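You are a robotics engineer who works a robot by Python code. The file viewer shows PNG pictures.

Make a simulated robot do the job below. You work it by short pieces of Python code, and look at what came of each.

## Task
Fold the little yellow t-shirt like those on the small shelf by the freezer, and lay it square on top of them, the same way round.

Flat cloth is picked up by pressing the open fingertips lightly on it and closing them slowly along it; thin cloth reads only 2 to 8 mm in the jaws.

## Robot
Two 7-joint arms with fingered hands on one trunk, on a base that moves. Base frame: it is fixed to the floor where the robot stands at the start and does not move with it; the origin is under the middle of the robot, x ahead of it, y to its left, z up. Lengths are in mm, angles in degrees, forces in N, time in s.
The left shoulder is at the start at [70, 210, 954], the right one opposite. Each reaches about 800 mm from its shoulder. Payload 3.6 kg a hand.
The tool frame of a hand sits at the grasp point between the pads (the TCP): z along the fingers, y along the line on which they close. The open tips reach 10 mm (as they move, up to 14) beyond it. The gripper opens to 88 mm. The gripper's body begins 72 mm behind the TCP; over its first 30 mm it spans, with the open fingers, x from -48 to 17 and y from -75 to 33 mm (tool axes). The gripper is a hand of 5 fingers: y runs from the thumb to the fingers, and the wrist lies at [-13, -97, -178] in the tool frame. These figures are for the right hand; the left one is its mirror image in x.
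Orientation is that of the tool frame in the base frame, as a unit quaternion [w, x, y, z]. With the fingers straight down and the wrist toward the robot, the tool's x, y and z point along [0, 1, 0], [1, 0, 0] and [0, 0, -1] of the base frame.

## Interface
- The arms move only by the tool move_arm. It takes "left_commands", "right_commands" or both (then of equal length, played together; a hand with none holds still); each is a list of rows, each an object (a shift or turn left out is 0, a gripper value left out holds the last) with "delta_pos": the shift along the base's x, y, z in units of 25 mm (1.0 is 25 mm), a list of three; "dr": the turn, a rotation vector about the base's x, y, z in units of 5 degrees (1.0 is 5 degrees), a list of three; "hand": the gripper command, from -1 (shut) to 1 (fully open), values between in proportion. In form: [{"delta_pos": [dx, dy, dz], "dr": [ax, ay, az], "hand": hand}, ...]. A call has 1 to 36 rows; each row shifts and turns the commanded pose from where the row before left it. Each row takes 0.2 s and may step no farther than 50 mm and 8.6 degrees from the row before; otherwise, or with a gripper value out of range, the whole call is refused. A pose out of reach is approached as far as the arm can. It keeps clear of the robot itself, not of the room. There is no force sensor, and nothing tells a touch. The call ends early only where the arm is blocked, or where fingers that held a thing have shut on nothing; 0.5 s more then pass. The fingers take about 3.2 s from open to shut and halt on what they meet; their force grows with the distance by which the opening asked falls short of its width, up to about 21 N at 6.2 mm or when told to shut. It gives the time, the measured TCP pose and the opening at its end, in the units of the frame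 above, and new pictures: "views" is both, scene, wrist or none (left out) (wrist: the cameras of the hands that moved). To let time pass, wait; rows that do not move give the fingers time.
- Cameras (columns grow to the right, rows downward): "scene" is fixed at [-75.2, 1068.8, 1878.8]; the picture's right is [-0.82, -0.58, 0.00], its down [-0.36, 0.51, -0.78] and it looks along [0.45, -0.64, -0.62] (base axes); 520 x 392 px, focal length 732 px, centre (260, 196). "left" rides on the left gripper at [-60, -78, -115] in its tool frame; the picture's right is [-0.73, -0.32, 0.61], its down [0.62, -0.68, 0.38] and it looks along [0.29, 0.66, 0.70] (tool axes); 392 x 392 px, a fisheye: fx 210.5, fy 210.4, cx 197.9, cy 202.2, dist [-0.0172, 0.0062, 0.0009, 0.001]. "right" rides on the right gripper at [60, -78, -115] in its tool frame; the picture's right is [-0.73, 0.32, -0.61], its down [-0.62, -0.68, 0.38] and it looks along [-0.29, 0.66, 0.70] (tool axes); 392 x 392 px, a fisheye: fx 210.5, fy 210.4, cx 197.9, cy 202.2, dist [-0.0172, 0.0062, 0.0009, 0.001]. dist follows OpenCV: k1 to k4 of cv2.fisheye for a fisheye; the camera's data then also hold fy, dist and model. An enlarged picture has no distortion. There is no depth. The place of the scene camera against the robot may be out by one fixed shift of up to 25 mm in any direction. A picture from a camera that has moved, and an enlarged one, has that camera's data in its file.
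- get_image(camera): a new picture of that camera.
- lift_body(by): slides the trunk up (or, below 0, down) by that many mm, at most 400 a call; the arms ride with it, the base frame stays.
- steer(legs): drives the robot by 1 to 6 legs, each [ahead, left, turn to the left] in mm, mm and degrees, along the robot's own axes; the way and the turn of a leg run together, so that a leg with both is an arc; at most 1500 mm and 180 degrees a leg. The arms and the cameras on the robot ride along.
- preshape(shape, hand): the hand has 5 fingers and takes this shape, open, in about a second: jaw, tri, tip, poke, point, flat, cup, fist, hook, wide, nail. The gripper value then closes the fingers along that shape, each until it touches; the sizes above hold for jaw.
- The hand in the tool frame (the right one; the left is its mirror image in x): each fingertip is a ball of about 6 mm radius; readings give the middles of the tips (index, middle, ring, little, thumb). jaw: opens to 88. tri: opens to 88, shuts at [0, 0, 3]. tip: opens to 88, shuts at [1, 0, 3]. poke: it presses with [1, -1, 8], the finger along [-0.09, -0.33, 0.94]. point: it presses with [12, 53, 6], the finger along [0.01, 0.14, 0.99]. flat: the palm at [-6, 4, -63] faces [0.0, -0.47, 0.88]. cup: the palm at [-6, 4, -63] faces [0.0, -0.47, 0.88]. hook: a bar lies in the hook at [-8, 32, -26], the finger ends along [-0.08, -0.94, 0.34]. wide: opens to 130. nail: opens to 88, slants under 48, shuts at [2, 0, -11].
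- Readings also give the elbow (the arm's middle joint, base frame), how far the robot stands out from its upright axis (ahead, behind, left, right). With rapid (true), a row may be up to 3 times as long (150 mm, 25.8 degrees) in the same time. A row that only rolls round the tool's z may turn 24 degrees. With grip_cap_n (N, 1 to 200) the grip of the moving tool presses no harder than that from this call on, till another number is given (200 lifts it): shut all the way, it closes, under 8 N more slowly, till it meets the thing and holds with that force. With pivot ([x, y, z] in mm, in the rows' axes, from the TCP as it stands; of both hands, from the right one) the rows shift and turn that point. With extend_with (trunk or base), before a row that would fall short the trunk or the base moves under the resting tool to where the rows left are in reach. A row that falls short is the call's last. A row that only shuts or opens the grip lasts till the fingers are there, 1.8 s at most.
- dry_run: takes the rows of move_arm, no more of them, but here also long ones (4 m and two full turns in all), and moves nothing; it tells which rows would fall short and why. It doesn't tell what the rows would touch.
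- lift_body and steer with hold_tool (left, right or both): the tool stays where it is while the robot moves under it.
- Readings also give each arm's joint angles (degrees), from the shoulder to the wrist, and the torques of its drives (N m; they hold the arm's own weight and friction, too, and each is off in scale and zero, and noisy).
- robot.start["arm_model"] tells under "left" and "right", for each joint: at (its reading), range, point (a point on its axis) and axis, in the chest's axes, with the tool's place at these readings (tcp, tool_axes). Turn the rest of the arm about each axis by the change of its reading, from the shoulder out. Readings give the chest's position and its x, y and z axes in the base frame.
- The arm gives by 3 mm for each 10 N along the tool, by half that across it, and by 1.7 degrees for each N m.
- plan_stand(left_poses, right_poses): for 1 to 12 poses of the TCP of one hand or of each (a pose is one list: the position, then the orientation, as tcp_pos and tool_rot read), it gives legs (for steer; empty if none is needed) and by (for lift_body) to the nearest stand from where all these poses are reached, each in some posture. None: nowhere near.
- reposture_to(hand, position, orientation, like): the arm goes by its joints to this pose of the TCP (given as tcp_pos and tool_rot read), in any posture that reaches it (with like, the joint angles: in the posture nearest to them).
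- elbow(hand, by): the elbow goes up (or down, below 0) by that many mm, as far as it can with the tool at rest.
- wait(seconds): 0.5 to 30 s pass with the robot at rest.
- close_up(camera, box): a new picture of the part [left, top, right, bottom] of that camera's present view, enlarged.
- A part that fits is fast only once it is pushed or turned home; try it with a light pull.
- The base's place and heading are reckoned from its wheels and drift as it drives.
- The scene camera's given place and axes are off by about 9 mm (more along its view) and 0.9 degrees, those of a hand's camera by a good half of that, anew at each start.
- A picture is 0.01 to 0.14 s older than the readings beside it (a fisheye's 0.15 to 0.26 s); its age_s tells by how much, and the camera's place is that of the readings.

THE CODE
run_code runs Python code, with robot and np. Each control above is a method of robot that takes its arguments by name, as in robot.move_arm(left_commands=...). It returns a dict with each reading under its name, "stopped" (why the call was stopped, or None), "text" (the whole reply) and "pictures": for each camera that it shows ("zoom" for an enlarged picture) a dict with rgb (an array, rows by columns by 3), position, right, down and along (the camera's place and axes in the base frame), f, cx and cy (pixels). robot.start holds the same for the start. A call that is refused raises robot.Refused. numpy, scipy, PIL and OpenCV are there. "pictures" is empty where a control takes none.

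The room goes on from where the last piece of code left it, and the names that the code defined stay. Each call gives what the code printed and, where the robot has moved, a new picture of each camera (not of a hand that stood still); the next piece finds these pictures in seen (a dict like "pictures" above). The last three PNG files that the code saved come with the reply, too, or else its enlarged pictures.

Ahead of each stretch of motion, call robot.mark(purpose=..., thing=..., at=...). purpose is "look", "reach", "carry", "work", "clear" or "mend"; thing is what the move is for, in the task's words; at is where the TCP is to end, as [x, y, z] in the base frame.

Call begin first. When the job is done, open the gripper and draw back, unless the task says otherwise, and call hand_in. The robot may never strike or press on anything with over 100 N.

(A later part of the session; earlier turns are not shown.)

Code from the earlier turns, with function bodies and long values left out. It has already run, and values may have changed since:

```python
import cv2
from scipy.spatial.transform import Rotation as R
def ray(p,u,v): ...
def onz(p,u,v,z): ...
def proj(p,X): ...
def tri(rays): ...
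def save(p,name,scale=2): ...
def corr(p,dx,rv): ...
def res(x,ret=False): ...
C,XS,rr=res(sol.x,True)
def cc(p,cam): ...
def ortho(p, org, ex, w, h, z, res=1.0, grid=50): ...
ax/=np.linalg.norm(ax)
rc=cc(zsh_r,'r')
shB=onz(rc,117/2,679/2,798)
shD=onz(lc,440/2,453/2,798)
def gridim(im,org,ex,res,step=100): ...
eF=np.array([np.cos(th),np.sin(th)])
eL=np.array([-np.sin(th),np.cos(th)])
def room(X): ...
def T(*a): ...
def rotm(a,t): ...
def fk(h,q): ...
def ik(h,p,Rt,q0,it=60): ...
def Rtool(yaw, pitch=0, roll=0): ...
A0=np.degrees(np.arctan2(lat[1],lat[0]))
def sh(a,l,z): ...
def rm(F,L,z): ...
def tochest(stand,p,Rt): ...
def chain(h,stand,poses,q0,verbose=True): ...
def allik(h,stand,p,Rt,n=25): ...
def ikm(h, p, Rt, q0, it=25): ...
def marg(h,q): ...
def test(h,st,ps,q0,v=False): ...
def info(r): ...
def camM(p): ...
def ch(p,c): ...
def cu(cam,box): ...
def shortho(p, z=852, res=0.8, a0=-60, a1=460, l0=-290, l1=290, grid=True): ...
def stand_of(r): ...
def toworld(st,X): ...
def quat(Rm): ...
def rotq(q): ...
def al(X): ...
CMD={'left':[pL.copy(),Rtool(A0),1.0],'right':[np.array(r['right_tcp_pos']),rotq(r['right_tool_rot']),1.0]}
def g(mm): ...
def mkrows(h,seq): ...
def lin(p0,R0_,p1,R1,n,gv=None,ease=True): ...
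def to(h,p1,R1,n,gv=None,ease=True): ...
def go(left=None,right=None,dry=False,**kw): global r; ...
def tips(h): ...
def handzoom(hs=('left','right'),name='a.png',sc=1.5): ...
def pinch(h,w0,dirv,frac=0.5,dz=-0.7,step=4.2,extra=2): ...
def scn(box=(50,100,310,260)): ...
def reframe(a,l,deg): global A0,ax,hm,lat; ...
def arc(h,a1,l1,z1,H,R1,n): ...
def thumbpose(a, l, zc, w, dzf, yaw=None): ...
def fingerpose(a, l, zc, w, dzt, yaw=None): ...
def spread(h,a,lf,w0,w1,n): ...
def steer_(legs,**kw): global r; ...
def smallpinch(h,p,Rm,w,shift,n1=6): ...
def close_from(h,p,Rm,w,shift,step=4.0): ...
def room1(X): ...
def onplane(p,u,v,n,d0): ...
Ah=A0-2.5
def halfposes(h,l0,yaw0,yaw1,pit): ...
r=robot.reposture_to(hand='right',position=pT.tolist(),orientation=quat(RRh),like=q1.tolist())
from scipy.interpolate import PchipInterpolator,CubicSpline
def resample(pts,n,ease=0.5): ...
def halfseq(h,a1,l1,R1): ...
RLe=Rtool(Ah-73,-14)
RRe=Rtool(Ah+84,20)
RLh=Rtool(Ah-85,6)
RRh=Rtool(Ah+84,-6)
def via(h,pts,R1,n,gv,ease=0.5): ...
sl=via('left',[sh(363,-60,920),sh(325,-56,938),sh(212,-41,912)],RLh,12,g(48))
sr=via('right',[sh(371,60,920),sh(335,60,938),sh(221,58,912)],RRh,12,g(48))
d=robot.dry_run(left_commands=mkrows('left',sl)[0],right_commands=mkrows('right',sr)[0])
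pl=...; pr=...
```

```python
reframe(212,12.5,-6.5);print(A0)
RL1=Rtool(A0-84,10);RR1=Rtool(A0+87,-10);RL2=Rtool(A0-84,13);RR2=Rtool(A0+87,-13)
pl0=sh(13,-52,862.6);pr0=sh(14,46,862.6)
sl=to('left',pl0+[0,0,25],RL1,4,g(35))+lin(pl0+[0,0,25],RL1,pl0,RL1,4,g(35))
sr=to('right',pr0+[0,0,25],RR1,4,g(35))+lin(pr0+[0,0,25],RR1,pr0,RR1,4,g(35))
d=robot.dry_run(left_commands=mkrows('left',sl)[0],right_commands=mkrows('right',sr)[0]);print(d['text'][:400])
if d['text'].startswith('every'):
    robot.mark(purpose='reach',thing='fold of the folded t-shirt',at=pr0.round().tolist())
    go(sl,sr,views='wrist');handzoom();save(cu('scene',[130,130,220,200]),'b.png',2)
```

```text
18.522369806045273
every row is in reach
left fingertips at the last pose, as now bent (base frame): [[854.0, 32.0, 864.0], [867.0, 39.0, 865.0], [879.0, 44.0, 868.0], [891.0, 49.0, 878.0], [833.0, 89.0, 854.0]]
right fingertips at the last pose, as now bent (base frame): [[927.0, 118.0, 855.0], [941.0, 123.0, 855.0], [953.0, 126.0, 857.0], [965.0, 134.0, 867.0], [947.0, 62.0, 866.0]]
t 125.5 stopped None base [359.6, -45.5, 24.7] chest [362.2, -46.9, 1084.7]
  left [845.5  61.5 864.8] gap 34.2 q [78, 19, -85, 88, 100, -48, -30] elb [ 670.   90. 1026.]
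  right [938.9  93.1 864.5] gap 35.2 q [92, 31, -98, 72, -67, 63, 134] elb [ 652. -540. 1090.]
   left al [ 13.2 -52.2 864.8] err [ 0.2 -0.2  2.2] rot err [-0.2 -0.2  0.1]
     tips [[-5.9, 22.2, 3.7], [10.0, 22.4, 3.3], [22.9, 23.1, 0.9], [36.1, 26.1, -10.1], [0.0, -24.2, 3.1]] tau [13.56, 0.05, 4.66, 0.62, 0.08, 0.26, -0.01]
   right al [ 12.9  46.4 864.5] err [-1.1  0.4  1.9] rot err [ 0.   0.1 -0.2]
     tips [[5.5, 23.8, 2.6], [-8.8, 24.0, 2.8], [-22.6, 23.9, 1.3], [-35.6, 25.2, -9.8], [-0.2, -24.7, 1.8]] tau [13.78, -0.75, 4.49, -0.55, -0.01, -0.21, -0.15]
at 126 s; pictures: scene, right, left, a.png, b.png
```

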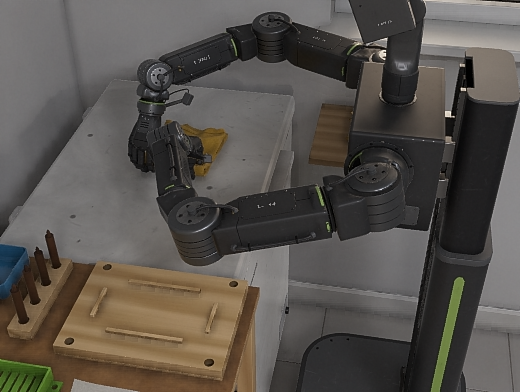

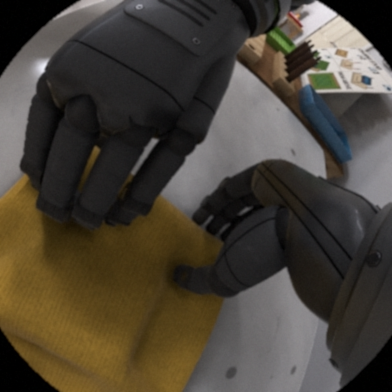

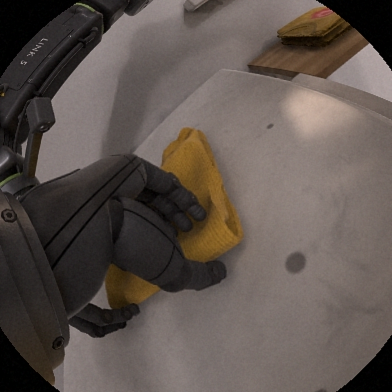

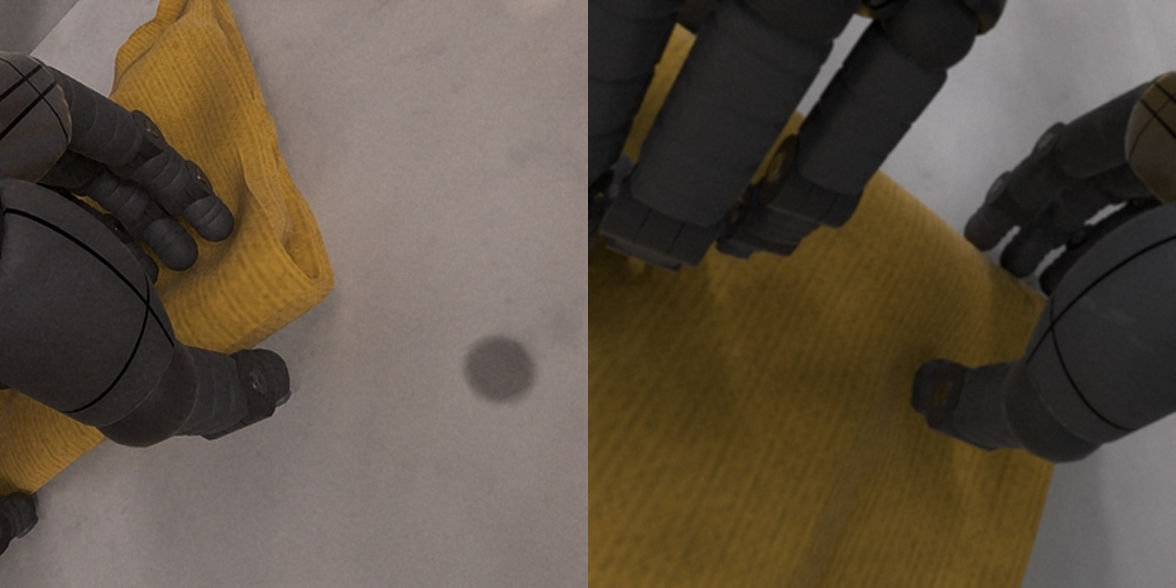

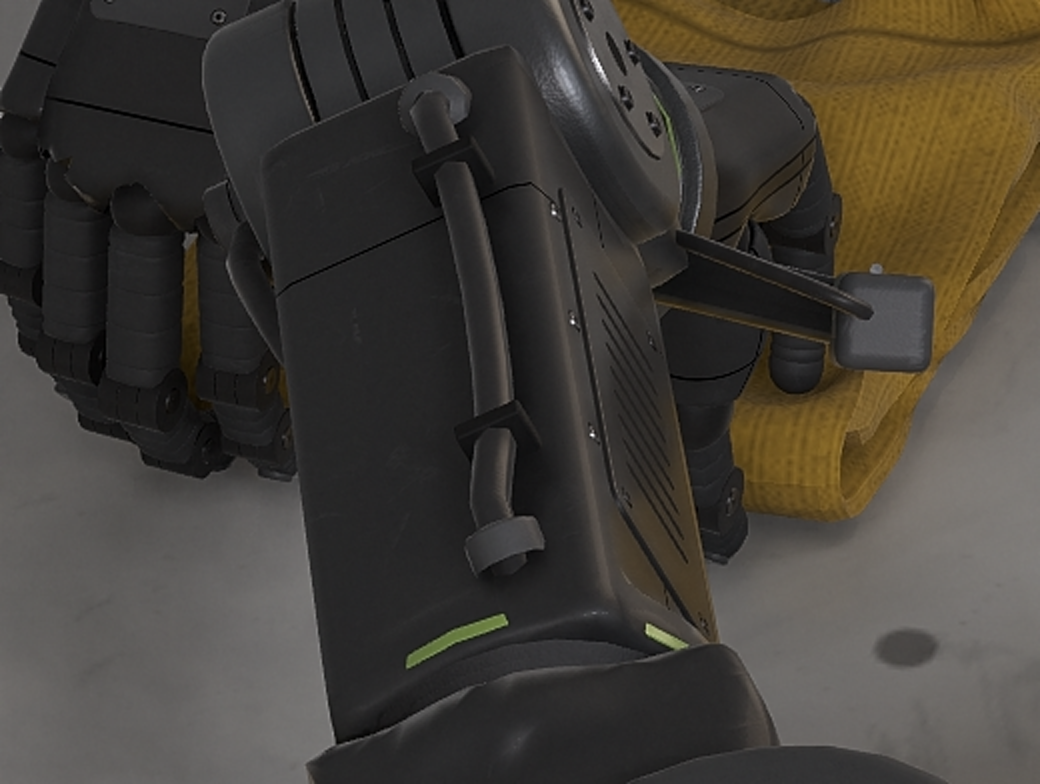

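```python
def close2(h,p,R1,R2,w,shift,dz):
    ws=[x for x in np.arange(w-4,6,-4)]+[0,0,0];n=len(ws)-2;rv=R.from_matrix(R2@R1.T).as_rotvec();s=[]
    for k,x in enumerate(ws):
        f=min(1,(k+1)/n);s.append((p+np.r_[shift*f,0.6+dz*f],R.from_rotvec(rv*f).as_matrix()@R1,g(x)))
    return s
robot.mark(purpose='work',thing='pinch the fold of the folded t-shirt',at=sh(18,46,864).round().tolist())
go(close2('left',pl0,RL1,RL2,35,4*ax,0.8),close2('right',pr0,RR1,RR2,35,4*ax,0.8),views='wrist',grip_cap_n=10)
handzoom();save(cu('scene',[130,130,220,200]),'b.png',2);save(cu('left',[60,255,160,355]),'c.png',1.5)
```

```text
t 128.5 stopped None base [359.6, -45.5, 24.7] chest [362.0, -46.9, 1084.6]
  left [847.7  58.  865.2] gap 13.9 q [76, 20, -84, 88, 101, -46, -32] elb [ 668.   92. 1018.]
  right [940.2  89.3 865.4] gap 12.2 q [93, 30, -100, 72, -68, 65, 136] elb [ 654. -535. 1095.]
   left al [ 17.2 -51.3 865.2] err [0.2 0.7 1.2] rot err [-0.  -0.1  0.1]
     tips [[-6.0, 11.1, 2.8], [8.8, 12.7, 1.8], [23.7, 9.1, 0.9], [35.7, 9.1, -10.2], [0.7, -7.0, -0.4]] tau [13.67, -0.17, 4.35, 0.87, 0.11, 0.0, 0.04]
   right al [ 16.9  46.4 865.4] err [-1.1  0.4  1.4] rot err [ 0.2 -0.1 -0.2]
     tips [[5.1, 10.4, 2.5], [-8.8, 10.9, 1.5], [-24.2, 7.3, 0.7], [-35.6, 8.0, -9.7], [0.6, -7.8, 1.3]] tau [14.52, 0.68, 4.39, -0.35, -0.15, -0.05, -0.16]
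at 129 s; pictures: scene, right, left, a.png, b.png, c.png
```

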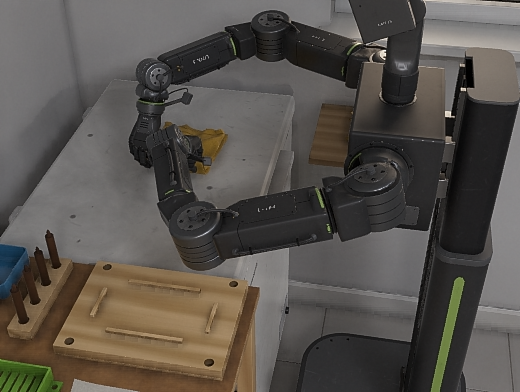

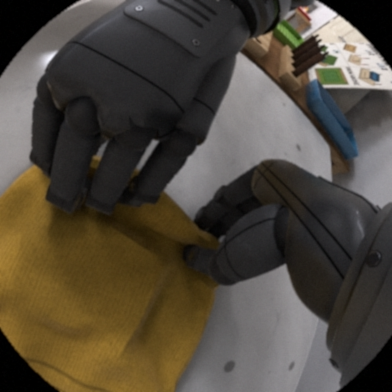

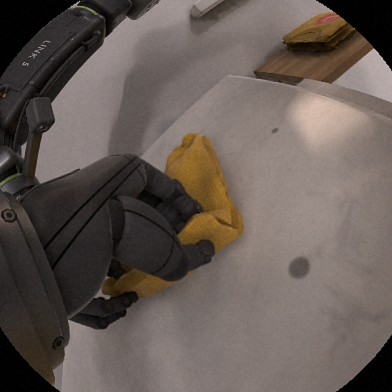

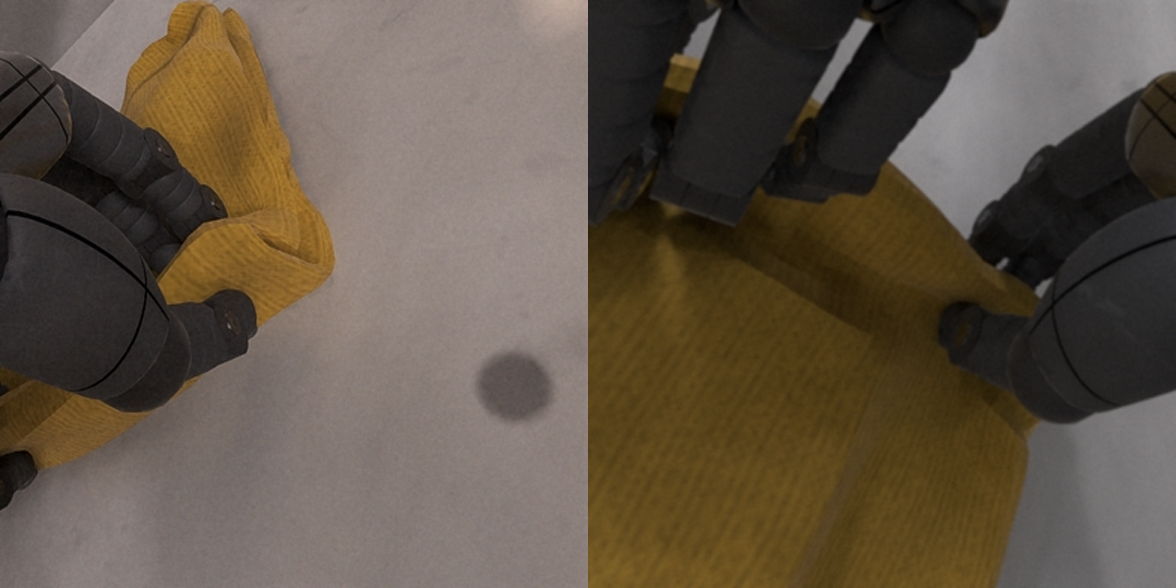

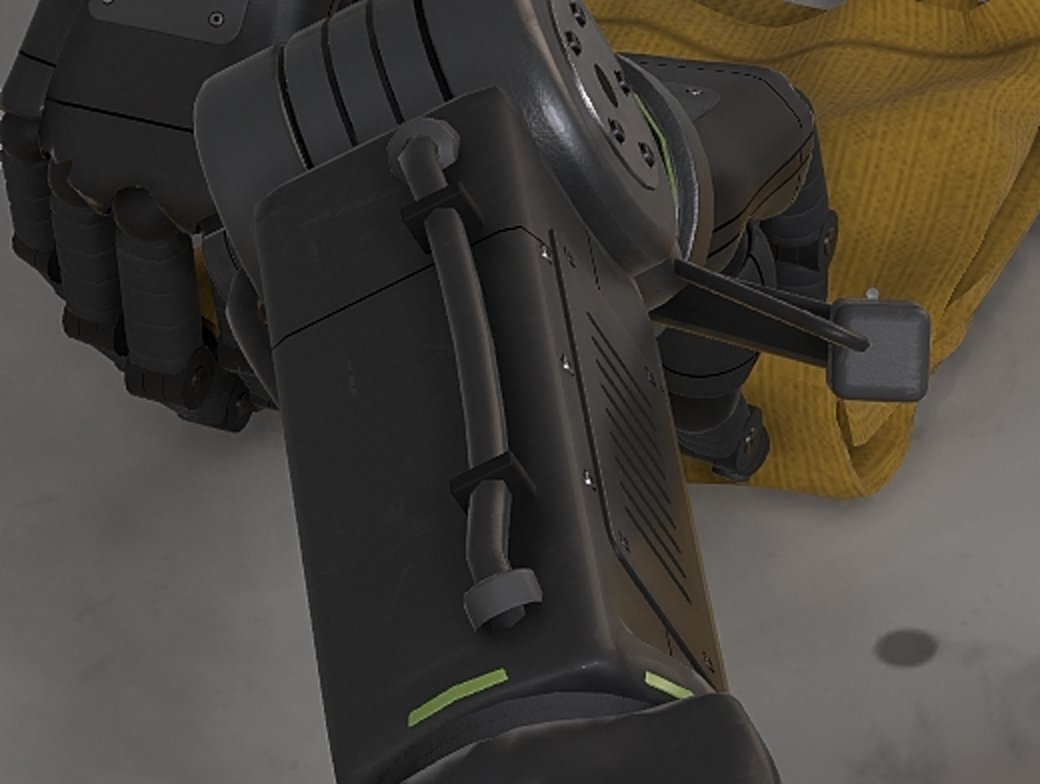

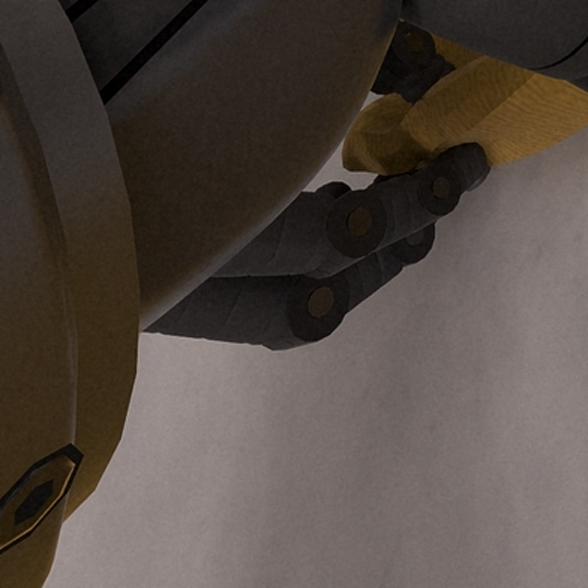

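```python
def hull(h):
    P_=[(5,9,3,7),(-9,9,3,7),(-23,7,0,7),(-36,8,-10,7),(0,-7,1,7),(-38,30,-28,9),(-24,34,-25,9),(8,36,-25,9),(-38,28,-55,10),(-38,20,-78,11),(8,25,-78,11),(-38,-10,-100,12),(-35,-40,-110,14),(0,-55,-75,16),(-13,-58,-128,44),(-13,-97,-178,52),(60,-78,-115,22)]
    P_=np.array(P_,float)
    if h=='left':P_[:,0]*=-1
    return P_
SILL=dict(nose=-695,z0=998,z1=1033,Fend=582,wall=-752)
def clear_pts(X,rad):
    F=X[:,:2]@eF;L=X[:,:2]@eL;z=X[:,2]
    dS=np.sqrt(np.maximum(L-SILL['nose'],0)**2+np.maximum(np.maximum(SILL['z0']-z,z-SILL['z1']),0)**2+np.maximum(F-SILL['Fend'],0)**2)-rad
    return dS,L-SILL['wall']-rad
def armclear(h,st,p,Rm,q):
    H=hull(h);X=p+H[:,:3]@Rm.T;rad=H[:,3]
    _,_,P_,_=fk(h,q);e=toworld(st,P_[3]);w=toworld(st,P_[5])
    X=np.vstack([X]+[e+(w-e)*s for s in np.linspace(0,0.8,5)]);rad=np.r_[rad,65,55,48,48,48]
    a,b=clear_pts(X,rad);return round(a.min()),int(a.argmin()),round(b.min())
AS=24.7+1.5
def pairpose(M,head,tilt,pL,pR,rollx=0,yL=0,yR=0):
    # head: direction the print faces. far (right) hand lies at head-90. tilt: far hand higher
    f=np.array([np.cos(np.radians(head)),np.sin(np.radians(head)),0]);far=np.array([f[1],-f[0],0])
    Tt=R.from_rotvec(-f*np.radians(tilt)).as_matrix();Tr=R.from_rotvec(-f*np.radians(tilt+rollx)).as_matrix()
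    return {'left':(M-Tt@far*49,Tr@Rtool(head+180+6+yL,pL)),'right':(M+Tt@far*49,Tr@Rtool(head-3+yR,pR))}
print(pairpose(sh(17,-3,865),A0+90,0,13,-13)['right'][0],CMD['right'][0],pairpose(sh(0,0,865),A0+90,10,13,-13)['right'][0])
lay=[((520,-597,985),8,0,5,10),((470,-597,978),8,-3,10,12),((430,-600,955),7,-6,16,13),((390,-605,925),5,-10,22,15),((350,-614,895),3,-14,28,15),((318,-622,872),1,-17,32,14),((298,-624,862),0,-18,33,13)]
qL=np.array(r['left_joint angles']);qR=np.array(r['right_joint angles'])
for (Fs,Ls,hd,zc) in((280,-140,-58,1084),(270,-120,-58,1140),(270,-150,-50,1140)):
    st=(*rm(Fs,Ls,0)[:2],hd,zc);print('stand',Fs,Ls,hd,zc);q={'left':qL,'right':qR}
    for M,tilt,pl_,pr_,rx in lay:
        pp_=pairpose(rm(*M),AS,tilt,pl_,pr_,rx);o=[]
        for h in('left','right'):
            q[h],e,P_=ikm(h,*tochest(st,*pp_[h]),q[h],10);o+=[h,round(e),int(marg(h,q[h])),q[h].round().astype(int).tolist(),armclear(h,st,*pp_[h],q[h])]
        print('  ',M,o)
```

```text
[939.85485679  89.08953962 865.        ] [940.17253167  88.14133992 864.        ] [936.59312396 105.92547558 873.50876071]
stand 280 -140 -58 1084
   (520, -597, 985) ['left', 0, 20, [90, 72, -77, 122, 110, -60, -47], (107, 5, 164), 'right', 0, 2, [109, 3, -103, 79, -80, 38, 170], (11, 3, 68)]
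   (470, -597, 978) ['left', 0, 16, [93, 64, -81, 127, 99, -58, -32], (107, 5, 164), 'right', 0, 10, [124, 9, -124, 93, -61, 14, 161], (12, 3, 69)]
   (430, -600, 955) ['left', 0, 15, [95, 56, -87, 129, 89, -57, -20], (104, 5, 161), 'right', 0, 20, [120, 18, -125, 100, -59, 7, 151], (13, 5, 66)]
   (390, -605, 925) ['left', 0, 16, [96, 46, -93, 127, 79, -57, -8], (106, 5, 155), 'right', 0, 30, [106, 32, -116, 104, -64, 8, 140], (16, 8, 61)]
   (350, -614, 895) ['left', 0, 22, [97, 34, -98, 121, 75, -58, -1], (103, 9, 144), 'right', 0, 42, [82, 43, -95, 102, -58, 19, 118], (6, 15, 52)]
   (318, -622, 872) ['left', 0, 23, [98, 25, -102, 114, 77, -57, 2], (99, 11, 134), 'right', 0, 46, [69, 46, -82, 97, -48, 28, 102], (-2, 15, 43)]
   (298, -624, 862) ['left', 0, 24, [99, 19, -104, 109, 80, -56, 2], (95, 11, 130), 'right', 0, 48, [65, 47, -79, 95, -45, 32, 97], (2, 15, 40)]
stand 270 -120 -58 1140
   (520, -597, 985) ['left', 0, 25, [82, 70, -79, 118, 106, -55, -53], (107, 5, 164), 'right', 0, 4, [100, 1, -102, 73, -86, 37, 167], (11, 3, 68)]
   (470, -597, 978) ['left', 0, 20, [83, 64, -82, 124, 93, -53, -37], (107, 5, 164), 'right', 0, 1, [97, 14, -100, 87, -96, 32, 170], (12, 3, 69)]
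   (430, -600, 955) ['left', 0, 19, [84, 56, -86, 125, 82, -53, -25], (104, 5, 161), 'right', 0, 9, [89, 24, -96, 94, -97, 27, 163], (13, 5, 66)]
   (390, -605, 925) ['left', 0, 21, [85, 46, -91, 123, 71, -55, -13], (106, 5, 155), 'right', 0, 29, [82, 32, -95, 96, -85, 20, 142], (16, 8, 61)]
   (350, -614, 895) ['left', 0, 23, [85, 35, -96, 116, 67, -57, -6], (103, 9, 144), 'right', 0, 51, [66, 37, -81, 92, -65, 26, 112], (6, 15, 52)]
   (318, -622, 872) ['left', 0, 23, [86, 25, -100, 108, 70, -57, -4], (99, 11, 134), 'right', 0, 47, [56, 38, -71, 86, -54, 34, 96], (-2, 15, 43)]
   (298, -624, 862) ['left', 0, 24, [87, 20, -102, 104, 72, -57, -3], (95, 11, 130), 'right', 0, 43, [54, 39, -68, 84, -51, 38, 92], (2, 15, 40)]
stand 270 -150 -50 1140
   (520, -597, 985) ['left', 0, 25, [83, 62, -80, 119, 105, -55, -52], (107, 5, 164), 'right', 0, 7, [129, -3, -140, 90, -39, 6, 156], (11, 3, 68)]
   (470, -597, 978) ['left', 0, 20, [86, 55, -84, 124, 93, -53, -37], (107, 5, 164), 'right', 0, 3, [131, 6, -143, 103, -33, -5, 143], (12, 3, 69)]
   (430, -600, 955) ['left', 0, 19, [87, 47, -89, 125, 82, -52, -24], (104, 5, 161), 'right', 0, 6, [123, 20, -140, 109, -34, -9, 128], (13, 5, 66)]
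   (390, -605, 925) ['left', 0, 21, [87, 37, -94, 123, 71, -54, -12], (106, 5, 155), 'right', 0, 14, [110, 36, -133, 111, -44, -7, 120], (16, 8, 61)]
   (350, -614, 895) ['left', 0, 25, [87, 26, -99, 116, 68, -56, -5], (103, 9, 144), 'right', 0, 36, [79, 52, -101, 107, -56, 9, 112], (6, 15, 52)]
   (318, -622, 872) ['left', 0, 24, [88, 17, -102, 108, 70, -56, -3], (99, 11, 134), 'right', 0, 42, [57, 55, -79, 102, -46, 21, 93], (-2, 15, 43)]
   (298, -624, 862) ['left', 0, 25, [89, 11, -104, 103, 73, -56, -2], (95, 11, 130), 'right', 0, 44, [52, 56, -74, 100, -41, 26, 88], (2, 15, 40)]
at 129 s; pictures: none, as the robot has not moved
```

```python
lay=[((515,-597,985),8,0,5,10,2),((470,-597,978),8,-3,10,12,0),((430,-600,955),7,-6,17,14,-2),((390,-605,925),5,-10,25,17,-5),((350,-614,895),3,-14,33,18,-8),((318,-622,872),1,-17,38,18,-10),((298,-624,862),0,-18,40,17,-10)]
def simlay(st,q,lay):
    for M,tilt,pl_,pr_,rx,yR in lay:
        pp_=pairpose(rm(*M),AS,tilt,pl_,pr_,rx,yR=yR);pp_['left']=pairpose(rm(*M),AS,tilt,pl_,pr_,rx*0.5)['left'];o=[]
        for h in('left','right'):
            q[h],e,P_=ikm(h,*tochest(st,*pp_[h]),q[h],10);o+=[h,round(e),int(marg(h,q[h])),q[h].round().astype(int).tolist(),armclear(h,st,*pp_[h],q[h]),room(toworld(st,P_[3])).astype(int).tolist()]
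        H=hull('right');low=(pp_['right'][0]+H[:,:3]@pp_['right'][1].T)[:,2]-H[:,3]
        XL=pp_['left'][0]+hull('left')[:,:3]@pp_['left'][1].T;XR=pp_['right'][0]+H[:,:3]@pp_['right'][1].T
        D=np.linalg.norm(XL[:,None]-XR[None],axis=2)-H[:,3][:,None]-H[:,3][None]
        print('  ',M,o,'low',round(low[5:].min()),'hands',round(D.min()))
for (Fs,Ls,hd,zc) in((310,-110,-60,1084),(310,-110,-64,1130)):
    st=(*rm(Fs,Ls,0)[:2],hd,zc);print('stand',Fs,Ls,hd,zc);simlay(st,{'left':qL,'right':qR},lay)
```

```text
stand 310 -110 -60 1084
   (515, -597, 985) ['left', 0, 18, [92, 64, -80, 116, 110, -63, -41], (103, 5, 160), [802, -294, 1095], 'right', 0, 15, [104, 6, -96, 75, -77, 44, 157], (12, 3, 69), [132, -496, 1154]] low 1007 hands 32
   (470, -597, 978) ['left', 0, 21, [96, 57, -85, 119, 102, -60, -30], (103, 5, 160), [783, -326, 1108], 'right', 0, 12, [104, 17, -100, 88, -80, 34, 160], (12, 3, 69), [71, -495, 1155]] low 1003 hands 30
   (430, -600, 955) ['left', 0, 23, [98, 49, -91, 119, 95, -57, -21], (101, 5, 157), [757, -359, 1116], 'right', 0, 16, [100, 27, -102, 97, -82, 23, 156], (14, 5, 67), [17, -488, 1130]] low 982 hands 25
   (390, -605, 925) ['left', 0, 24, [99, 39, -96, 116, 89, -56, -12], (101, 8, 151), [720, -395, 1123], 'right', 0, 31, [89, 37, -98, 101, -77, 16, 140], (17, 5, 62), [-32, -472, 1078]] low 945 hands 19
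   (350, -614, 895) ['left', 0, 25, [100, 28, -101, 110, 87, -56, -7], (96, 9, 141), [671, -427, 1127], 'right', 0, 45, [67, 43, -77, 99, -60, 20, 109], (22, 9, 53), [-62, -439, 995]] low 896 hands 14
   (318, -622, 872) ['left', 0, 25, [99, 19, -104, 102, 89, -56, -5], (90, 11, 131), [627, -446, 1126], 'right', 0, 49, [52, 44, -64, 94, -49, 27, 92], (38, 9, 45), [-69, -411, 950]] low 862 hands 11
   (298, -624, 862) ['left', 0, 25, [99, 14, -105, 97, 91, -55, -6], (86, 14, 128), [602, -454, 1127], 'right', 0, 48, [48, 45, -59, 91, -45, 32, 87], (48, 15, 42), [-73, -401, 938]] low 850 hands 10
stand 310 -110 -64 1130
   (515, -597, 985) ['left', 0, 23, [86, 71, -81, 121, 106, -57, -43], (103, 5, 160), [806, -292, 1126], 'right', 0, 18, [97, 0, -96, 71, -81, 42, 154], (12, 3, 69), [136, -487, 1167]] low 1007 hands 32
   (470, -597, 978) ['left', 0, 20, [88, 64, -85, 124, 96, -56, -29], (103, 5, 160), [788, -328, 1129], 'right', 0, 14, [96, 12, -98, 84, -86, 33, 157], (12, 3, 69), [74, -488, 1161]] low 1003 hands 30
   (430, -600, 955) ['left', 0, 20, [90, 55, -89, 123, 87, -56, -19], (101, 5, 157), [762, -366, 1129], 'right', 0, 20, [90, 22, -97, 92, -87, 24, 152], (14, 5, 67), [21, -480, 1129]] low 982 hands 25
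   (390, -605, 925) ['left', 0, 23, [90, 45, -95, 120, 79, -56, -9], (101, 8, 151), [724, -406, 1130], 'right', 0, 40, [79, 31, -92, 94, -77, 18, 131], (17, 5, 62), [-25, -459, 1075]] low 945 hands 19
   (350, -614, 895) ['left', 0, 24, [91, 34, -99, 113, 76, -57, -3], (96, 9, 141), [675, -441, 1129], 'right', 0, 53, [58, 35, -72, 91, -60, 24, 101], (22, 9, 53), [-46, -419, 998]] low 896 hands 14
   (318, -622, 872) ['left', 0, 24, [91, 25, -102, 105, 78, -57, -2], (90, 11, 131), [631, -461, 1129], 'right', 0, 48, [48, 35, -61, 85, -51, 32, 85], (38, 9, 45), [-47, -393, 961]] low 862 hands 11
   (298, -624, 862) ['left', 0, 25, [91, 20, -104, 100, 81, -56, -2], (86, 14, 128), [606, -470, 1131], 'right', 0, 43, [45, 35, -57, 82, -47, 38, 81], (48, 15, 42), [-49, -385, 953]] low 850 hands 10
at 129 s; pictures: none, as the robot has not moved
```

```python
stn=stand_of(r)
def rob(st,ah,lf,z):return np.r_[toworld(st,np.array([ah,lf,0.]))[:2],z]
M0=(CMD['left'][0]+CMD['right'][0])/2
pp,u=resample([M0,rob(stn,527,-80,905),rob(stn,497,15,1000),rob(stn,440,165,1078)],22,0.7)
h0=A0+90;h1=stn[2]+88
sl=[];sr=[]
for M,s in zip(pp,u):
    P_=pairpose(M,h0+(h1-h0)*s,0,13*(1-s),-13+18*s);sl.append((*P_['left'],None));sr.append((*P_['right'],None))
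print(sl[0][0]-CMD['left'][0],sr[0][0]-CMD['right'][0])
d=robot.dry_run(left_commands=mkrows('left',sl)[0],right_commands=mkrows('right',sr)[0]);print(d['text'][:400])
if d['text'].startswith('every'):
    robot.mark(purpose='carry',thing='folded t-shirt',at=sr[-1][0].round().tolist())
    go(sl,sr,views='both');handzoom();save(cu('scene',[110,60,290,240]),'b.png',2)
```

```text
[-1.9259578   2.58368513  5.13520073] [-2.28122534  3.64386773  5.13520073]
every row is in reach
left fingertips at the last pose, as now bent (base frame): [[649.0, 254.0, 1075.0], [662.0, 260.0, 1076.0], [674.0, 270.0, 1077.0], [685.0, 276.0, 1088.0], [645.0, 273.0, 1078.0]]
right fingertips at the last pose, as now bent (base frame): [[731.0, 313.0, 1076.0], [744.0, 318.0, 1077.0], [759.0, 320.0, 1078.0], [771.0, 323.0, 1089.0], [741.0, 297.0, 1077.0]]
t 134.4 stopped None base [359.6, -45.5, 24.7] chest [361.2, -45.5, 1083.8]
  left [ 648.6  266.4 1078.4] gap 12.9 q [114, 63, -85, 114, 130, -77, -30] elb [ 527.  276. 1152.]
  right [ 739.6  304.9 1078.7] gap 8.2 q [109, 4, -87, 70, -60, 60, 161] elb [ 666. -400. 1186.]
   left al [-243.7 -173.8 1078.4] err [ 0.7 -0.1  0.4] rot err [-0.3 -0.2 -0.2]
     tips [[-6.0, 11.1, 2.8], [10.5, 11.6, 1.6], [23.7, 7.8, 0.7], [35.5, 8.0, -10.0], [0.7, -7.0, -0.4]] tau [10.24, -3.15, 4.82, -1.69, 0.37, 0.32, 0.08]
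   right al [-251.2  -75.3 1078.7] err [0.  0.6 0.7] rot err [ 0.1  0.2 -0.1]
     tips [[5.3, 9.2, 3.4], [-8.0, 9.2, 2.9], [-23.3, 4.5, 1.1], [-36.3, 6.2, -9.7], [1.1, -7.0, 2.0]] tau [14.16, 2.18, 5.28, -1.11, 0.05, -0.49, -0.11]
at 136 s; pictures: scene, right, left, a.png, b.png
```

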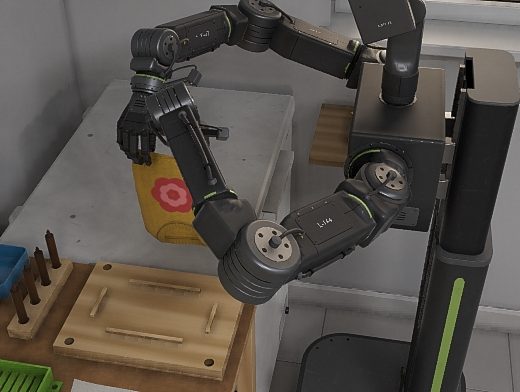

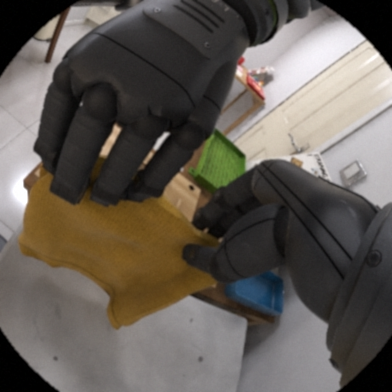

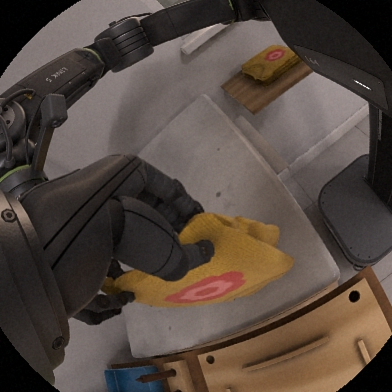

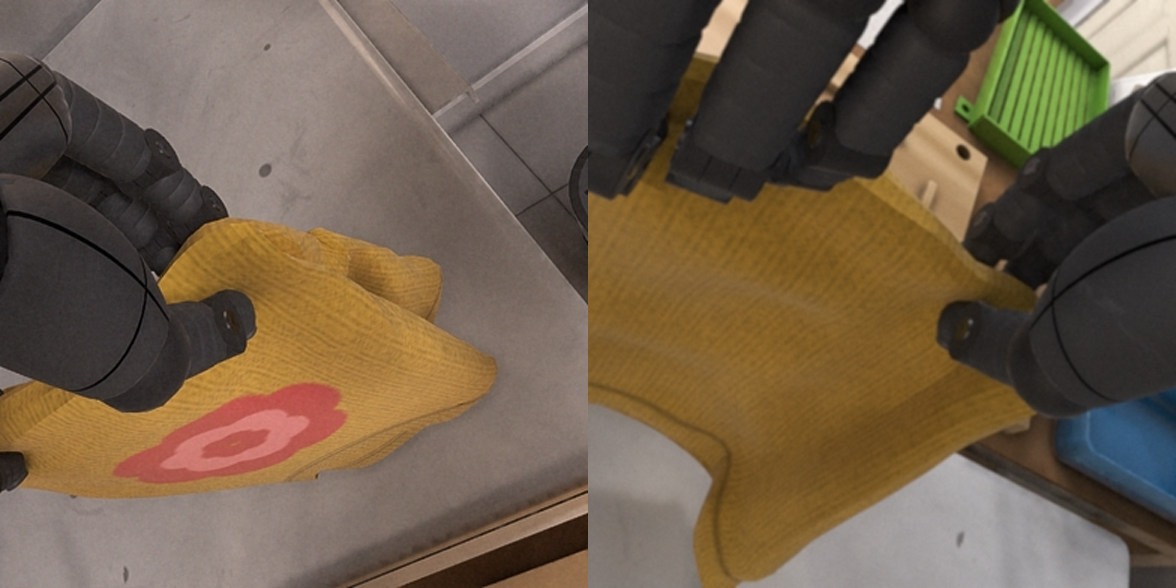

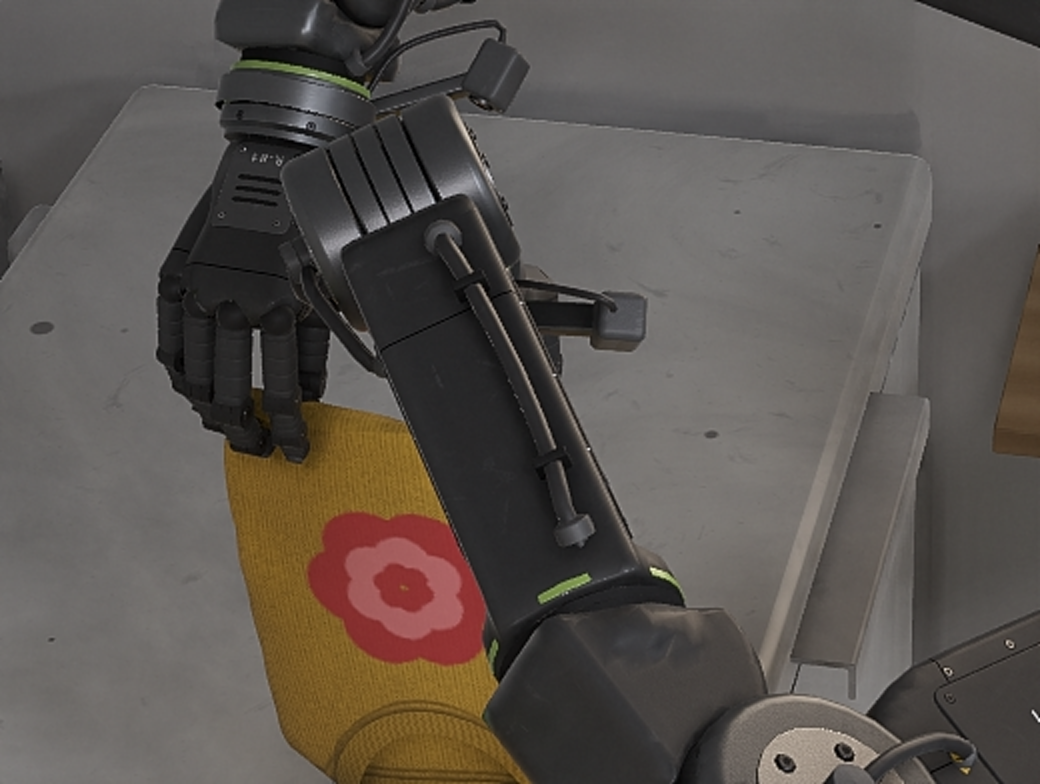

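```python
zstack_a=cu('left',[215,25,315,115])
b=r['robot x, y, heading'];tg=rm(310,-110,0)[:2]-np.array(b[:2]);dth=-63-b[2]
v=R.from_euler('z',-(b[2]+dth/2),degrees=True).apply([*tg,0])[:2]/np.sinc(np.radians(dth)/2/np.pi);print(v,dth)
robot.mark(purpose='carry',thing='folded t-shirt',at=rm(495,-590,1078).round().tolist())
steer_([[float(v[0]),float(v[1]),float(dth)]])
for h in CMD:print(h,room1(CMD[h][0]))
```

```text
[-60.60924252  66.78150863] -87.7
t 139.8 stopped None base [324.5, 27.0, -60.9] chest [331.5, 25.1, 1083.8]
  left [ 664.5 -237.6 1078.4] gap 12.9 q [114, 63, -85, 114, 130, -77, -30] elb [ 795. -298. 1152.]
  right [ 709.6 -325.3 1078.1] gap 8.0 q [109, 5, -87, 71, -60, 60, 161] elb [ 131. -487. 1186.]
left [ 239.3 -318.9 1078.4]
right [ 336.8 -304.  1078.1]
[ 306. -111.    0.]
left [ 504.4 -493.5 1078.4]
right [ 508.7 -592.1 1078.1]
at 140 s; pictures: scene, right, left, 209_zoom.png
```

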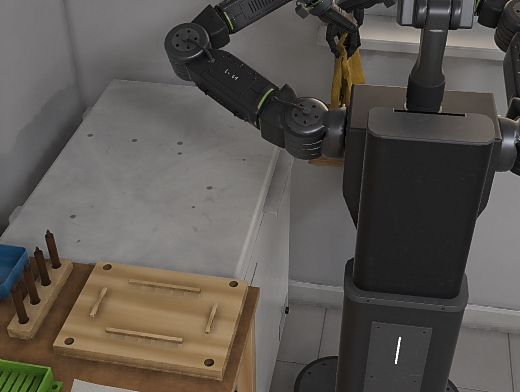

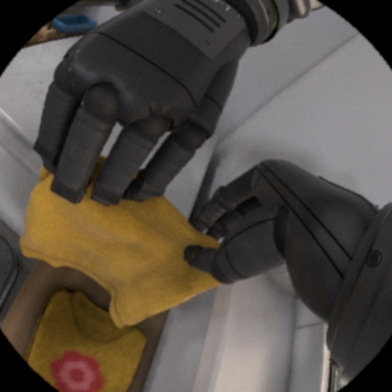

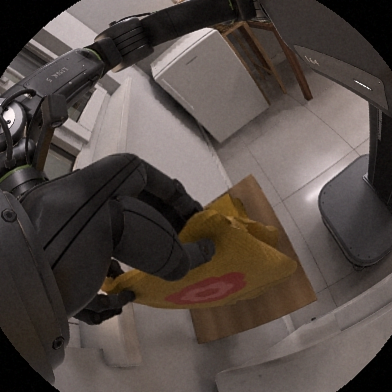

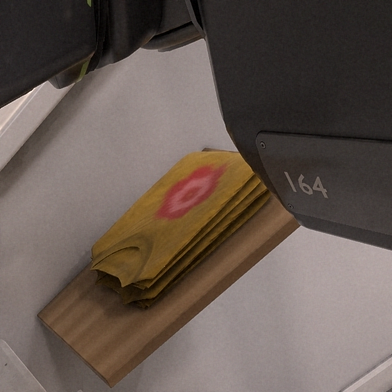

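```python
zl5=cu('left',[180,160,330,360]);zr5=cu('right',[10,250,170,392])
pr=ch(robot.get_image(camera='right')['pictures']['right'],'r');pl=ch(robot.get_image(camera='left')['pictures']['left'],'l')
def roomortho(p,z,res=0.5,F0=200,F1=620,L0=-790,L1=-440):
    im=ortho(p,rm(F0,L0,0)[:2],eF,F1-F0,L1-L0,z,res).copy();H,W=im.shape[:2];ov=im.copy()
    for a in np.arange(np.ceil(F0/50)*50,F1,50):
        u=int(round((a-F0)/res));cv2.line(ov,(u,0),(u,H),(0,255,255),1);cv2.putText(im,str(int(a)),(u+2,12),0,0.4,(255,0,0),1)
    for b in np.arange(np.ceil(L0/50)*50,L1,50):
        v=int(round(H-1-(b-L0)/res));cv2.line(ov,(0,v),(W,v),(0,255,255),1);cv2.putText(im,str(int(b)),(2,v-2),0,0.4,(255,0,0),1)
    return cv2.addWeighted(im,0.75,ov,0.25,0)
save(np.hstack([roomortho(pl,798,0.6),roomortho(pr,798,0.6)]),'a.png',1)
save(np.hstack([roomortho(pr,830,0.6),roomortho(rc,830,0.6)]),'b.png',1)
save(np.hstack([roomortho(zstack_a,830,0.6),roomortho(zstack_a,798,0.6)]),'c.png',1)
print(room1(XS['shA']),room1(shB),room1(XS['shC']),room1(shD))
```

```text
[ 557.8 -484.4  796.7] [ 237.1 -484.5  798. ] [ 238.6 -752.9  799.6] [ 558.1 -749.4  798. ]
at 142 s; pictures: a.png, b.png, c.png
```

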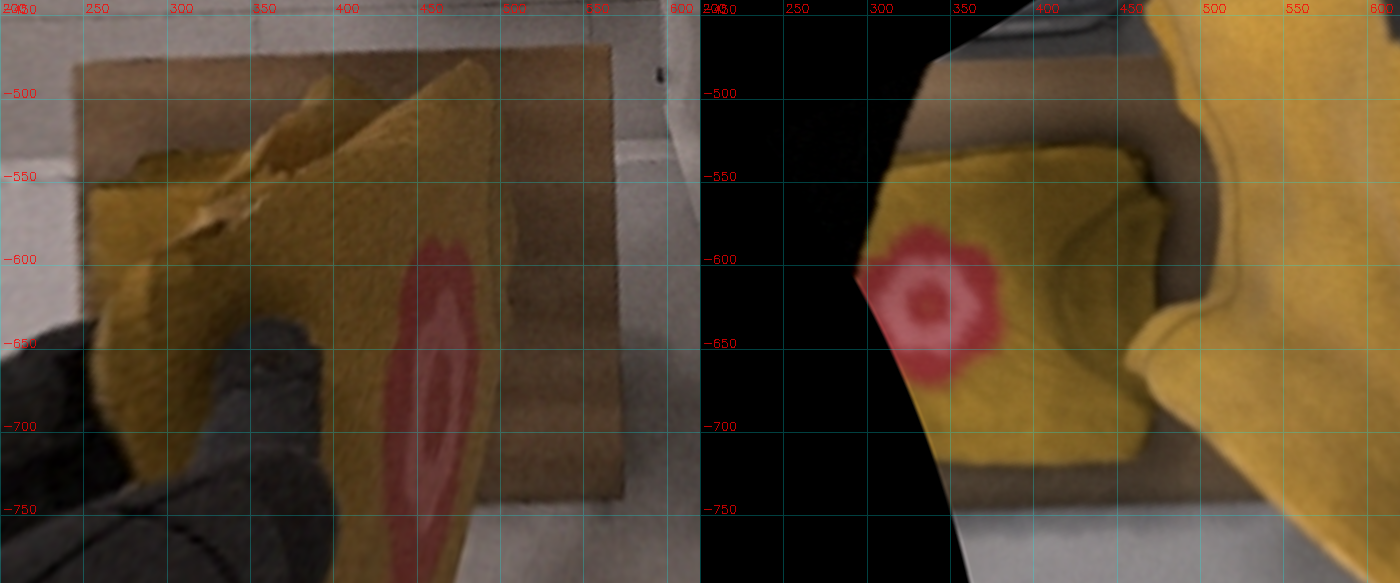

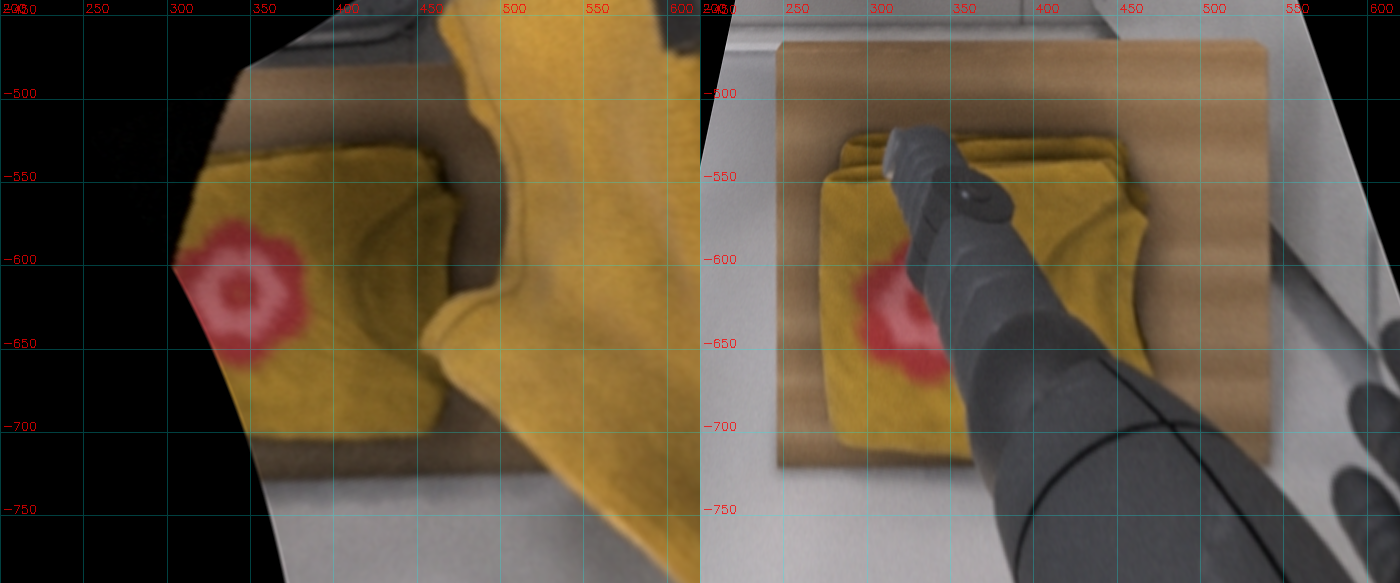

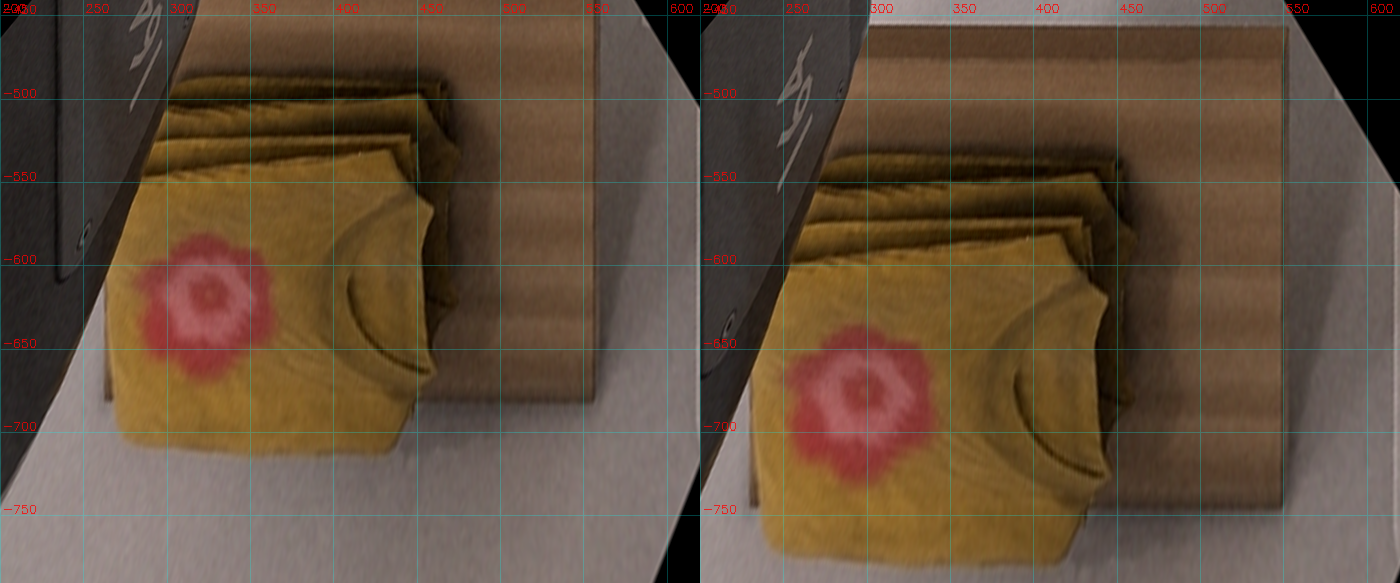

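```python
for z in(910,925):print('hem corners',room1(onz(pr,120,326,z)),room1(onz(pr,25,255,z)),room1(onz(pr,85,275,z)))
print('collar side',room1(onz(pl,297,265,922)),room1(onz(pl,235,297,902)))
SILL.update(nose=-684,wall=-742,Fend=595);AS=24.7+2.5
stn=stand_of(r);qL=np.array(r['left_joint angles']);qR=np.array(r['right_joint angles'])
lay=[((530,-578,1015),6,0,5,6,2),((525,-584,974),8,0,6,9,2),((475,-586,968),8,-3,10,10,0),((435,-589,950),7,-6,16,12,-1),((395,-594,923),5,-10,23,14,-3),((355,-602,894),3,-14,29,15,-5),((323,-609,873),1,-17,32,15,-6),((305,-612,864),0,-18,33,14,-6)]
def laypose(M,tilt,pl_,pr_,rx,yR):
    o=pairpose(rm(*M),AS,tilt,pl_,pr_,rx,yR=yR);o['left']=pairpose(rm(*M),AS,tilt,pl_,pr_,rx*0.9)['left'];return o
def simlay(st,q,lay):
    for w in lay:
        pp_=laypose(*w);o=[]
        for h in('left','right'):
            q[h],e,P_=ikm(h,*tochest(st,*pp_[h]),q[h],10);o+=[h,round(e),int(marg(h,q[h])),armclear(h,st,*pp_[h],q[h]),room(toworld(st,P_[3])).astype(int).tolist()]
        H=hull('right');XL=pp_['left'][0]+hull('left')[:,:3]@pp_['left'][1].T;XR=pp_['right'][0]+H[:,:3]@pp_['right'][1].T
        D=np.linalg.norm(XL[:,None]-XR[None],axis=2)-H[:,3][:,None]-H[:,3][None]
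        print('  ',w[0],o,'low',round((XR[:,2]-H[:,3]).min()),round((XL[:,2]-H[:,3]).min()),'hands',round(D.min()))
simlay(stn,{'left':qL,'right':qR},lay)
```

```text
hem corners [ 448.4 -621.3  910. ] [ 455.7 -472.7  910. ] [ 484.1 -550.4  910. ]
hem corners [ 446.8 -616.4  925. ] [ 453.8 -475.9  925. ] [ 480.6 -549.4  925. ]
collar side [ 514.7 -461.2  922. ] [ 515.  -568.6  902. ]
   (530, -578, 1015) ['left', 0, 17, (111, 5, 168), [812, -276, 1125], 'right', 0, 17, (18, 3, 76), [150, -492, 1168]] low 1010 999 hands 37
   (525, -584, 974) ['left', 0, 20, (107, 5, 165), [816, -270, 1111], 'right', 0, 15, (13, 3, 71), [138, -495, 1164]] low 970 956 hands 37
   (475, -586, 968) ['left', 0, 17, (105, 5, 163), [796, -312, 1124], 'right', 0, 14, (12, 3, 70), [78, -493, 1171]] low 965 950 hands 35
   (435, -589, 950) ['left', 0, 16, (103, 5, 160), [770, -351, 1133], 'right', 0, 20, (12, 5, 67), [27, -489, 1150]] low 946 932 hands 33
   (395, -594, 923) ['left', 0, 19, (104, 8, 154), [730, -393, 1139], 'right', 0, 35, (15, 8, 62), [-23, -478, 1093]] low 917 906 hands 29
   (355, -602, 894) ['left', 0, 25, (102, 9, 144), [680, -429, 1141], 'right', 0, 44, (17, 14, 54), [-58, -453, 1026]] low 885 878 hands 26
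   (323, -609, 873) ['left', 0, 27, (99, 9, 136), [636, -451, 1140], 'right', 0, 47, (16, 15, 46), [-72, -432, 991]] low 862 859 hands 24
   (305, -612, 864) ['left', 0, 27, (95, 11, 132), [613, -459, 1140], 'right', 0, 49, (17, 15, 42), [-77, -424, 981]] low 852 851 hands 24
at 142 s; pictures: none, as the robot has not moved
```

```python
def layseq(ws,n,ease=0.6):
    W=np.array([[*w[0],*w[1:]] for w in ws],float);d=np.r_[0,np.cumsum(np.linalg.norm(np.diff(W[:,:3],axis=0),axis=1))]
    cs=PchipInterpolator(d,W);u=np.arange(1,n+1)/n;u=(1-ease)*u+ease*(1-np.cos(np.pi*u))/2
    sl=[];sr=[]
    for v in cs(u*d[-1]):
        P_=laypose(tuple(v[:3]),*v[3:]);sl.append((*P_['left'],None));sr.append((*P_['right'],None))
    return sl,sr
Mn=room1((CMD['left'][0]+CMD['right'][0])/2)
lay1=[(tuple(Mn),0,0,5,0,0),((538,-576,1020),6,0,5,6,2),((540,-583,982),8,0,6,9,2),((520,-584,972),8,-1,7,9,2),((475,-586,968),8,-3,10,10,0),((435,-589,950),7,-6,16,12,-1),((395,-594,923),5,-10,23,14,-3)]
sl,sr=layseq(lay1,26)
print(sl[0][0]-CMD['left'][0],sr[0][0]-CMD['right'][0],min(armclear('right',stn,p,Rm,qR)[0] for p,Rm,_ in sr))
d=robot.dry_run(left_commands=mkrows('left',sl)[0],right_commands=mkrows('right',sr)[0]);print(d['text'][:400])
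if d['text'].startswith('every'):
    robot.mark(purpose='carry',thing='folded t-shirt onto the stack',at=rm(305,-661,864).round().tolist())
    go(sl,sr,views='both')
    pr=ch(r['pictures']['right'],'r');pl=ch(r['pictures']['left'],'l')
    save(np.hstack([roomortho(pl,840,0.6),roomortho(pr,830,0.6)]),'a.png',1)
    save(np.hstack([cu('left',[130,190,340,392])['rgb'],cu('right',[0,170,230,392])['rgb']]),'b.png',2)
    save(cu('scene',[295,80,375,180]),'c.png',2)
```

```text
[ 4.27198783 -1.62381005 -3.80965482] [ 3.96604399 -1.08361677 -2.69686613] 12
every row is in reach
left fingertips at the last pose, as now bent (base frame): [[573.0, -334.0, 912.0], [582.0, -347.0, 918.0], [591.0, -356.0, 924.0], [594.0, -364.0, 938.0], [589.0, -328.0, 919.0]]
right fingertips at the last pose, as now bent (base frame): [[636.0, -409.0, 927.0], [641.0, -423.0, 932.0], [641.0, -437.0, 936.0], [641.0, -446.0, 950.0], [624.0, -422.0, 924.0]]
t 148.1 stopped None base [324.5, 26.9, -60.9] chest [330.2, 24.0, 1084.1]
  left [ 583.9 -332.   918.6] gap 12.9 q [101, 43, -98, 125, 81, -55, -4] elb [ 731. -392. 1127.]
  right [ 627.9 -418.6  928.1] gap 6.6 q [88, 35, -94, 101, -78, 22, 142] elb [ -29. -475. 1072.]
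   left al [ 303.2 -425.3  918.6] err [ 0.5 -1.1 -0.1] rot err [ 0.1  0.  -0.4]
     tips [[-6.0, 11.1, 2.8], [10.5, 11.6, 1.6], [23.7, 7.8, 0.7], [35.5, 8.0, -10.0], [0.5, -6.0, 0.2]] tau [11.54, -0.96, 5.25, -0.26, 0.0, 0.43, 0.04]
   right al [ 399.3 -411.1  928.1] err [ 0.1 -1.6  0.8] rot err [ 0.2 -0.1  0.1]
     tips [[5.8, 8.4, 3.5], [-9.7, 9.3, 3.8], [-23.3, 4.5, 1.1], [-36.0, 5.2, -10.5], [-0.6, -7.5, 1.3]] tau [13.04, 0.78, 6.15, -0.26, 0.03, -0.62, -0.1]
at 149 s; pictures: scene, right, left, a.png, b.png, c.png
```

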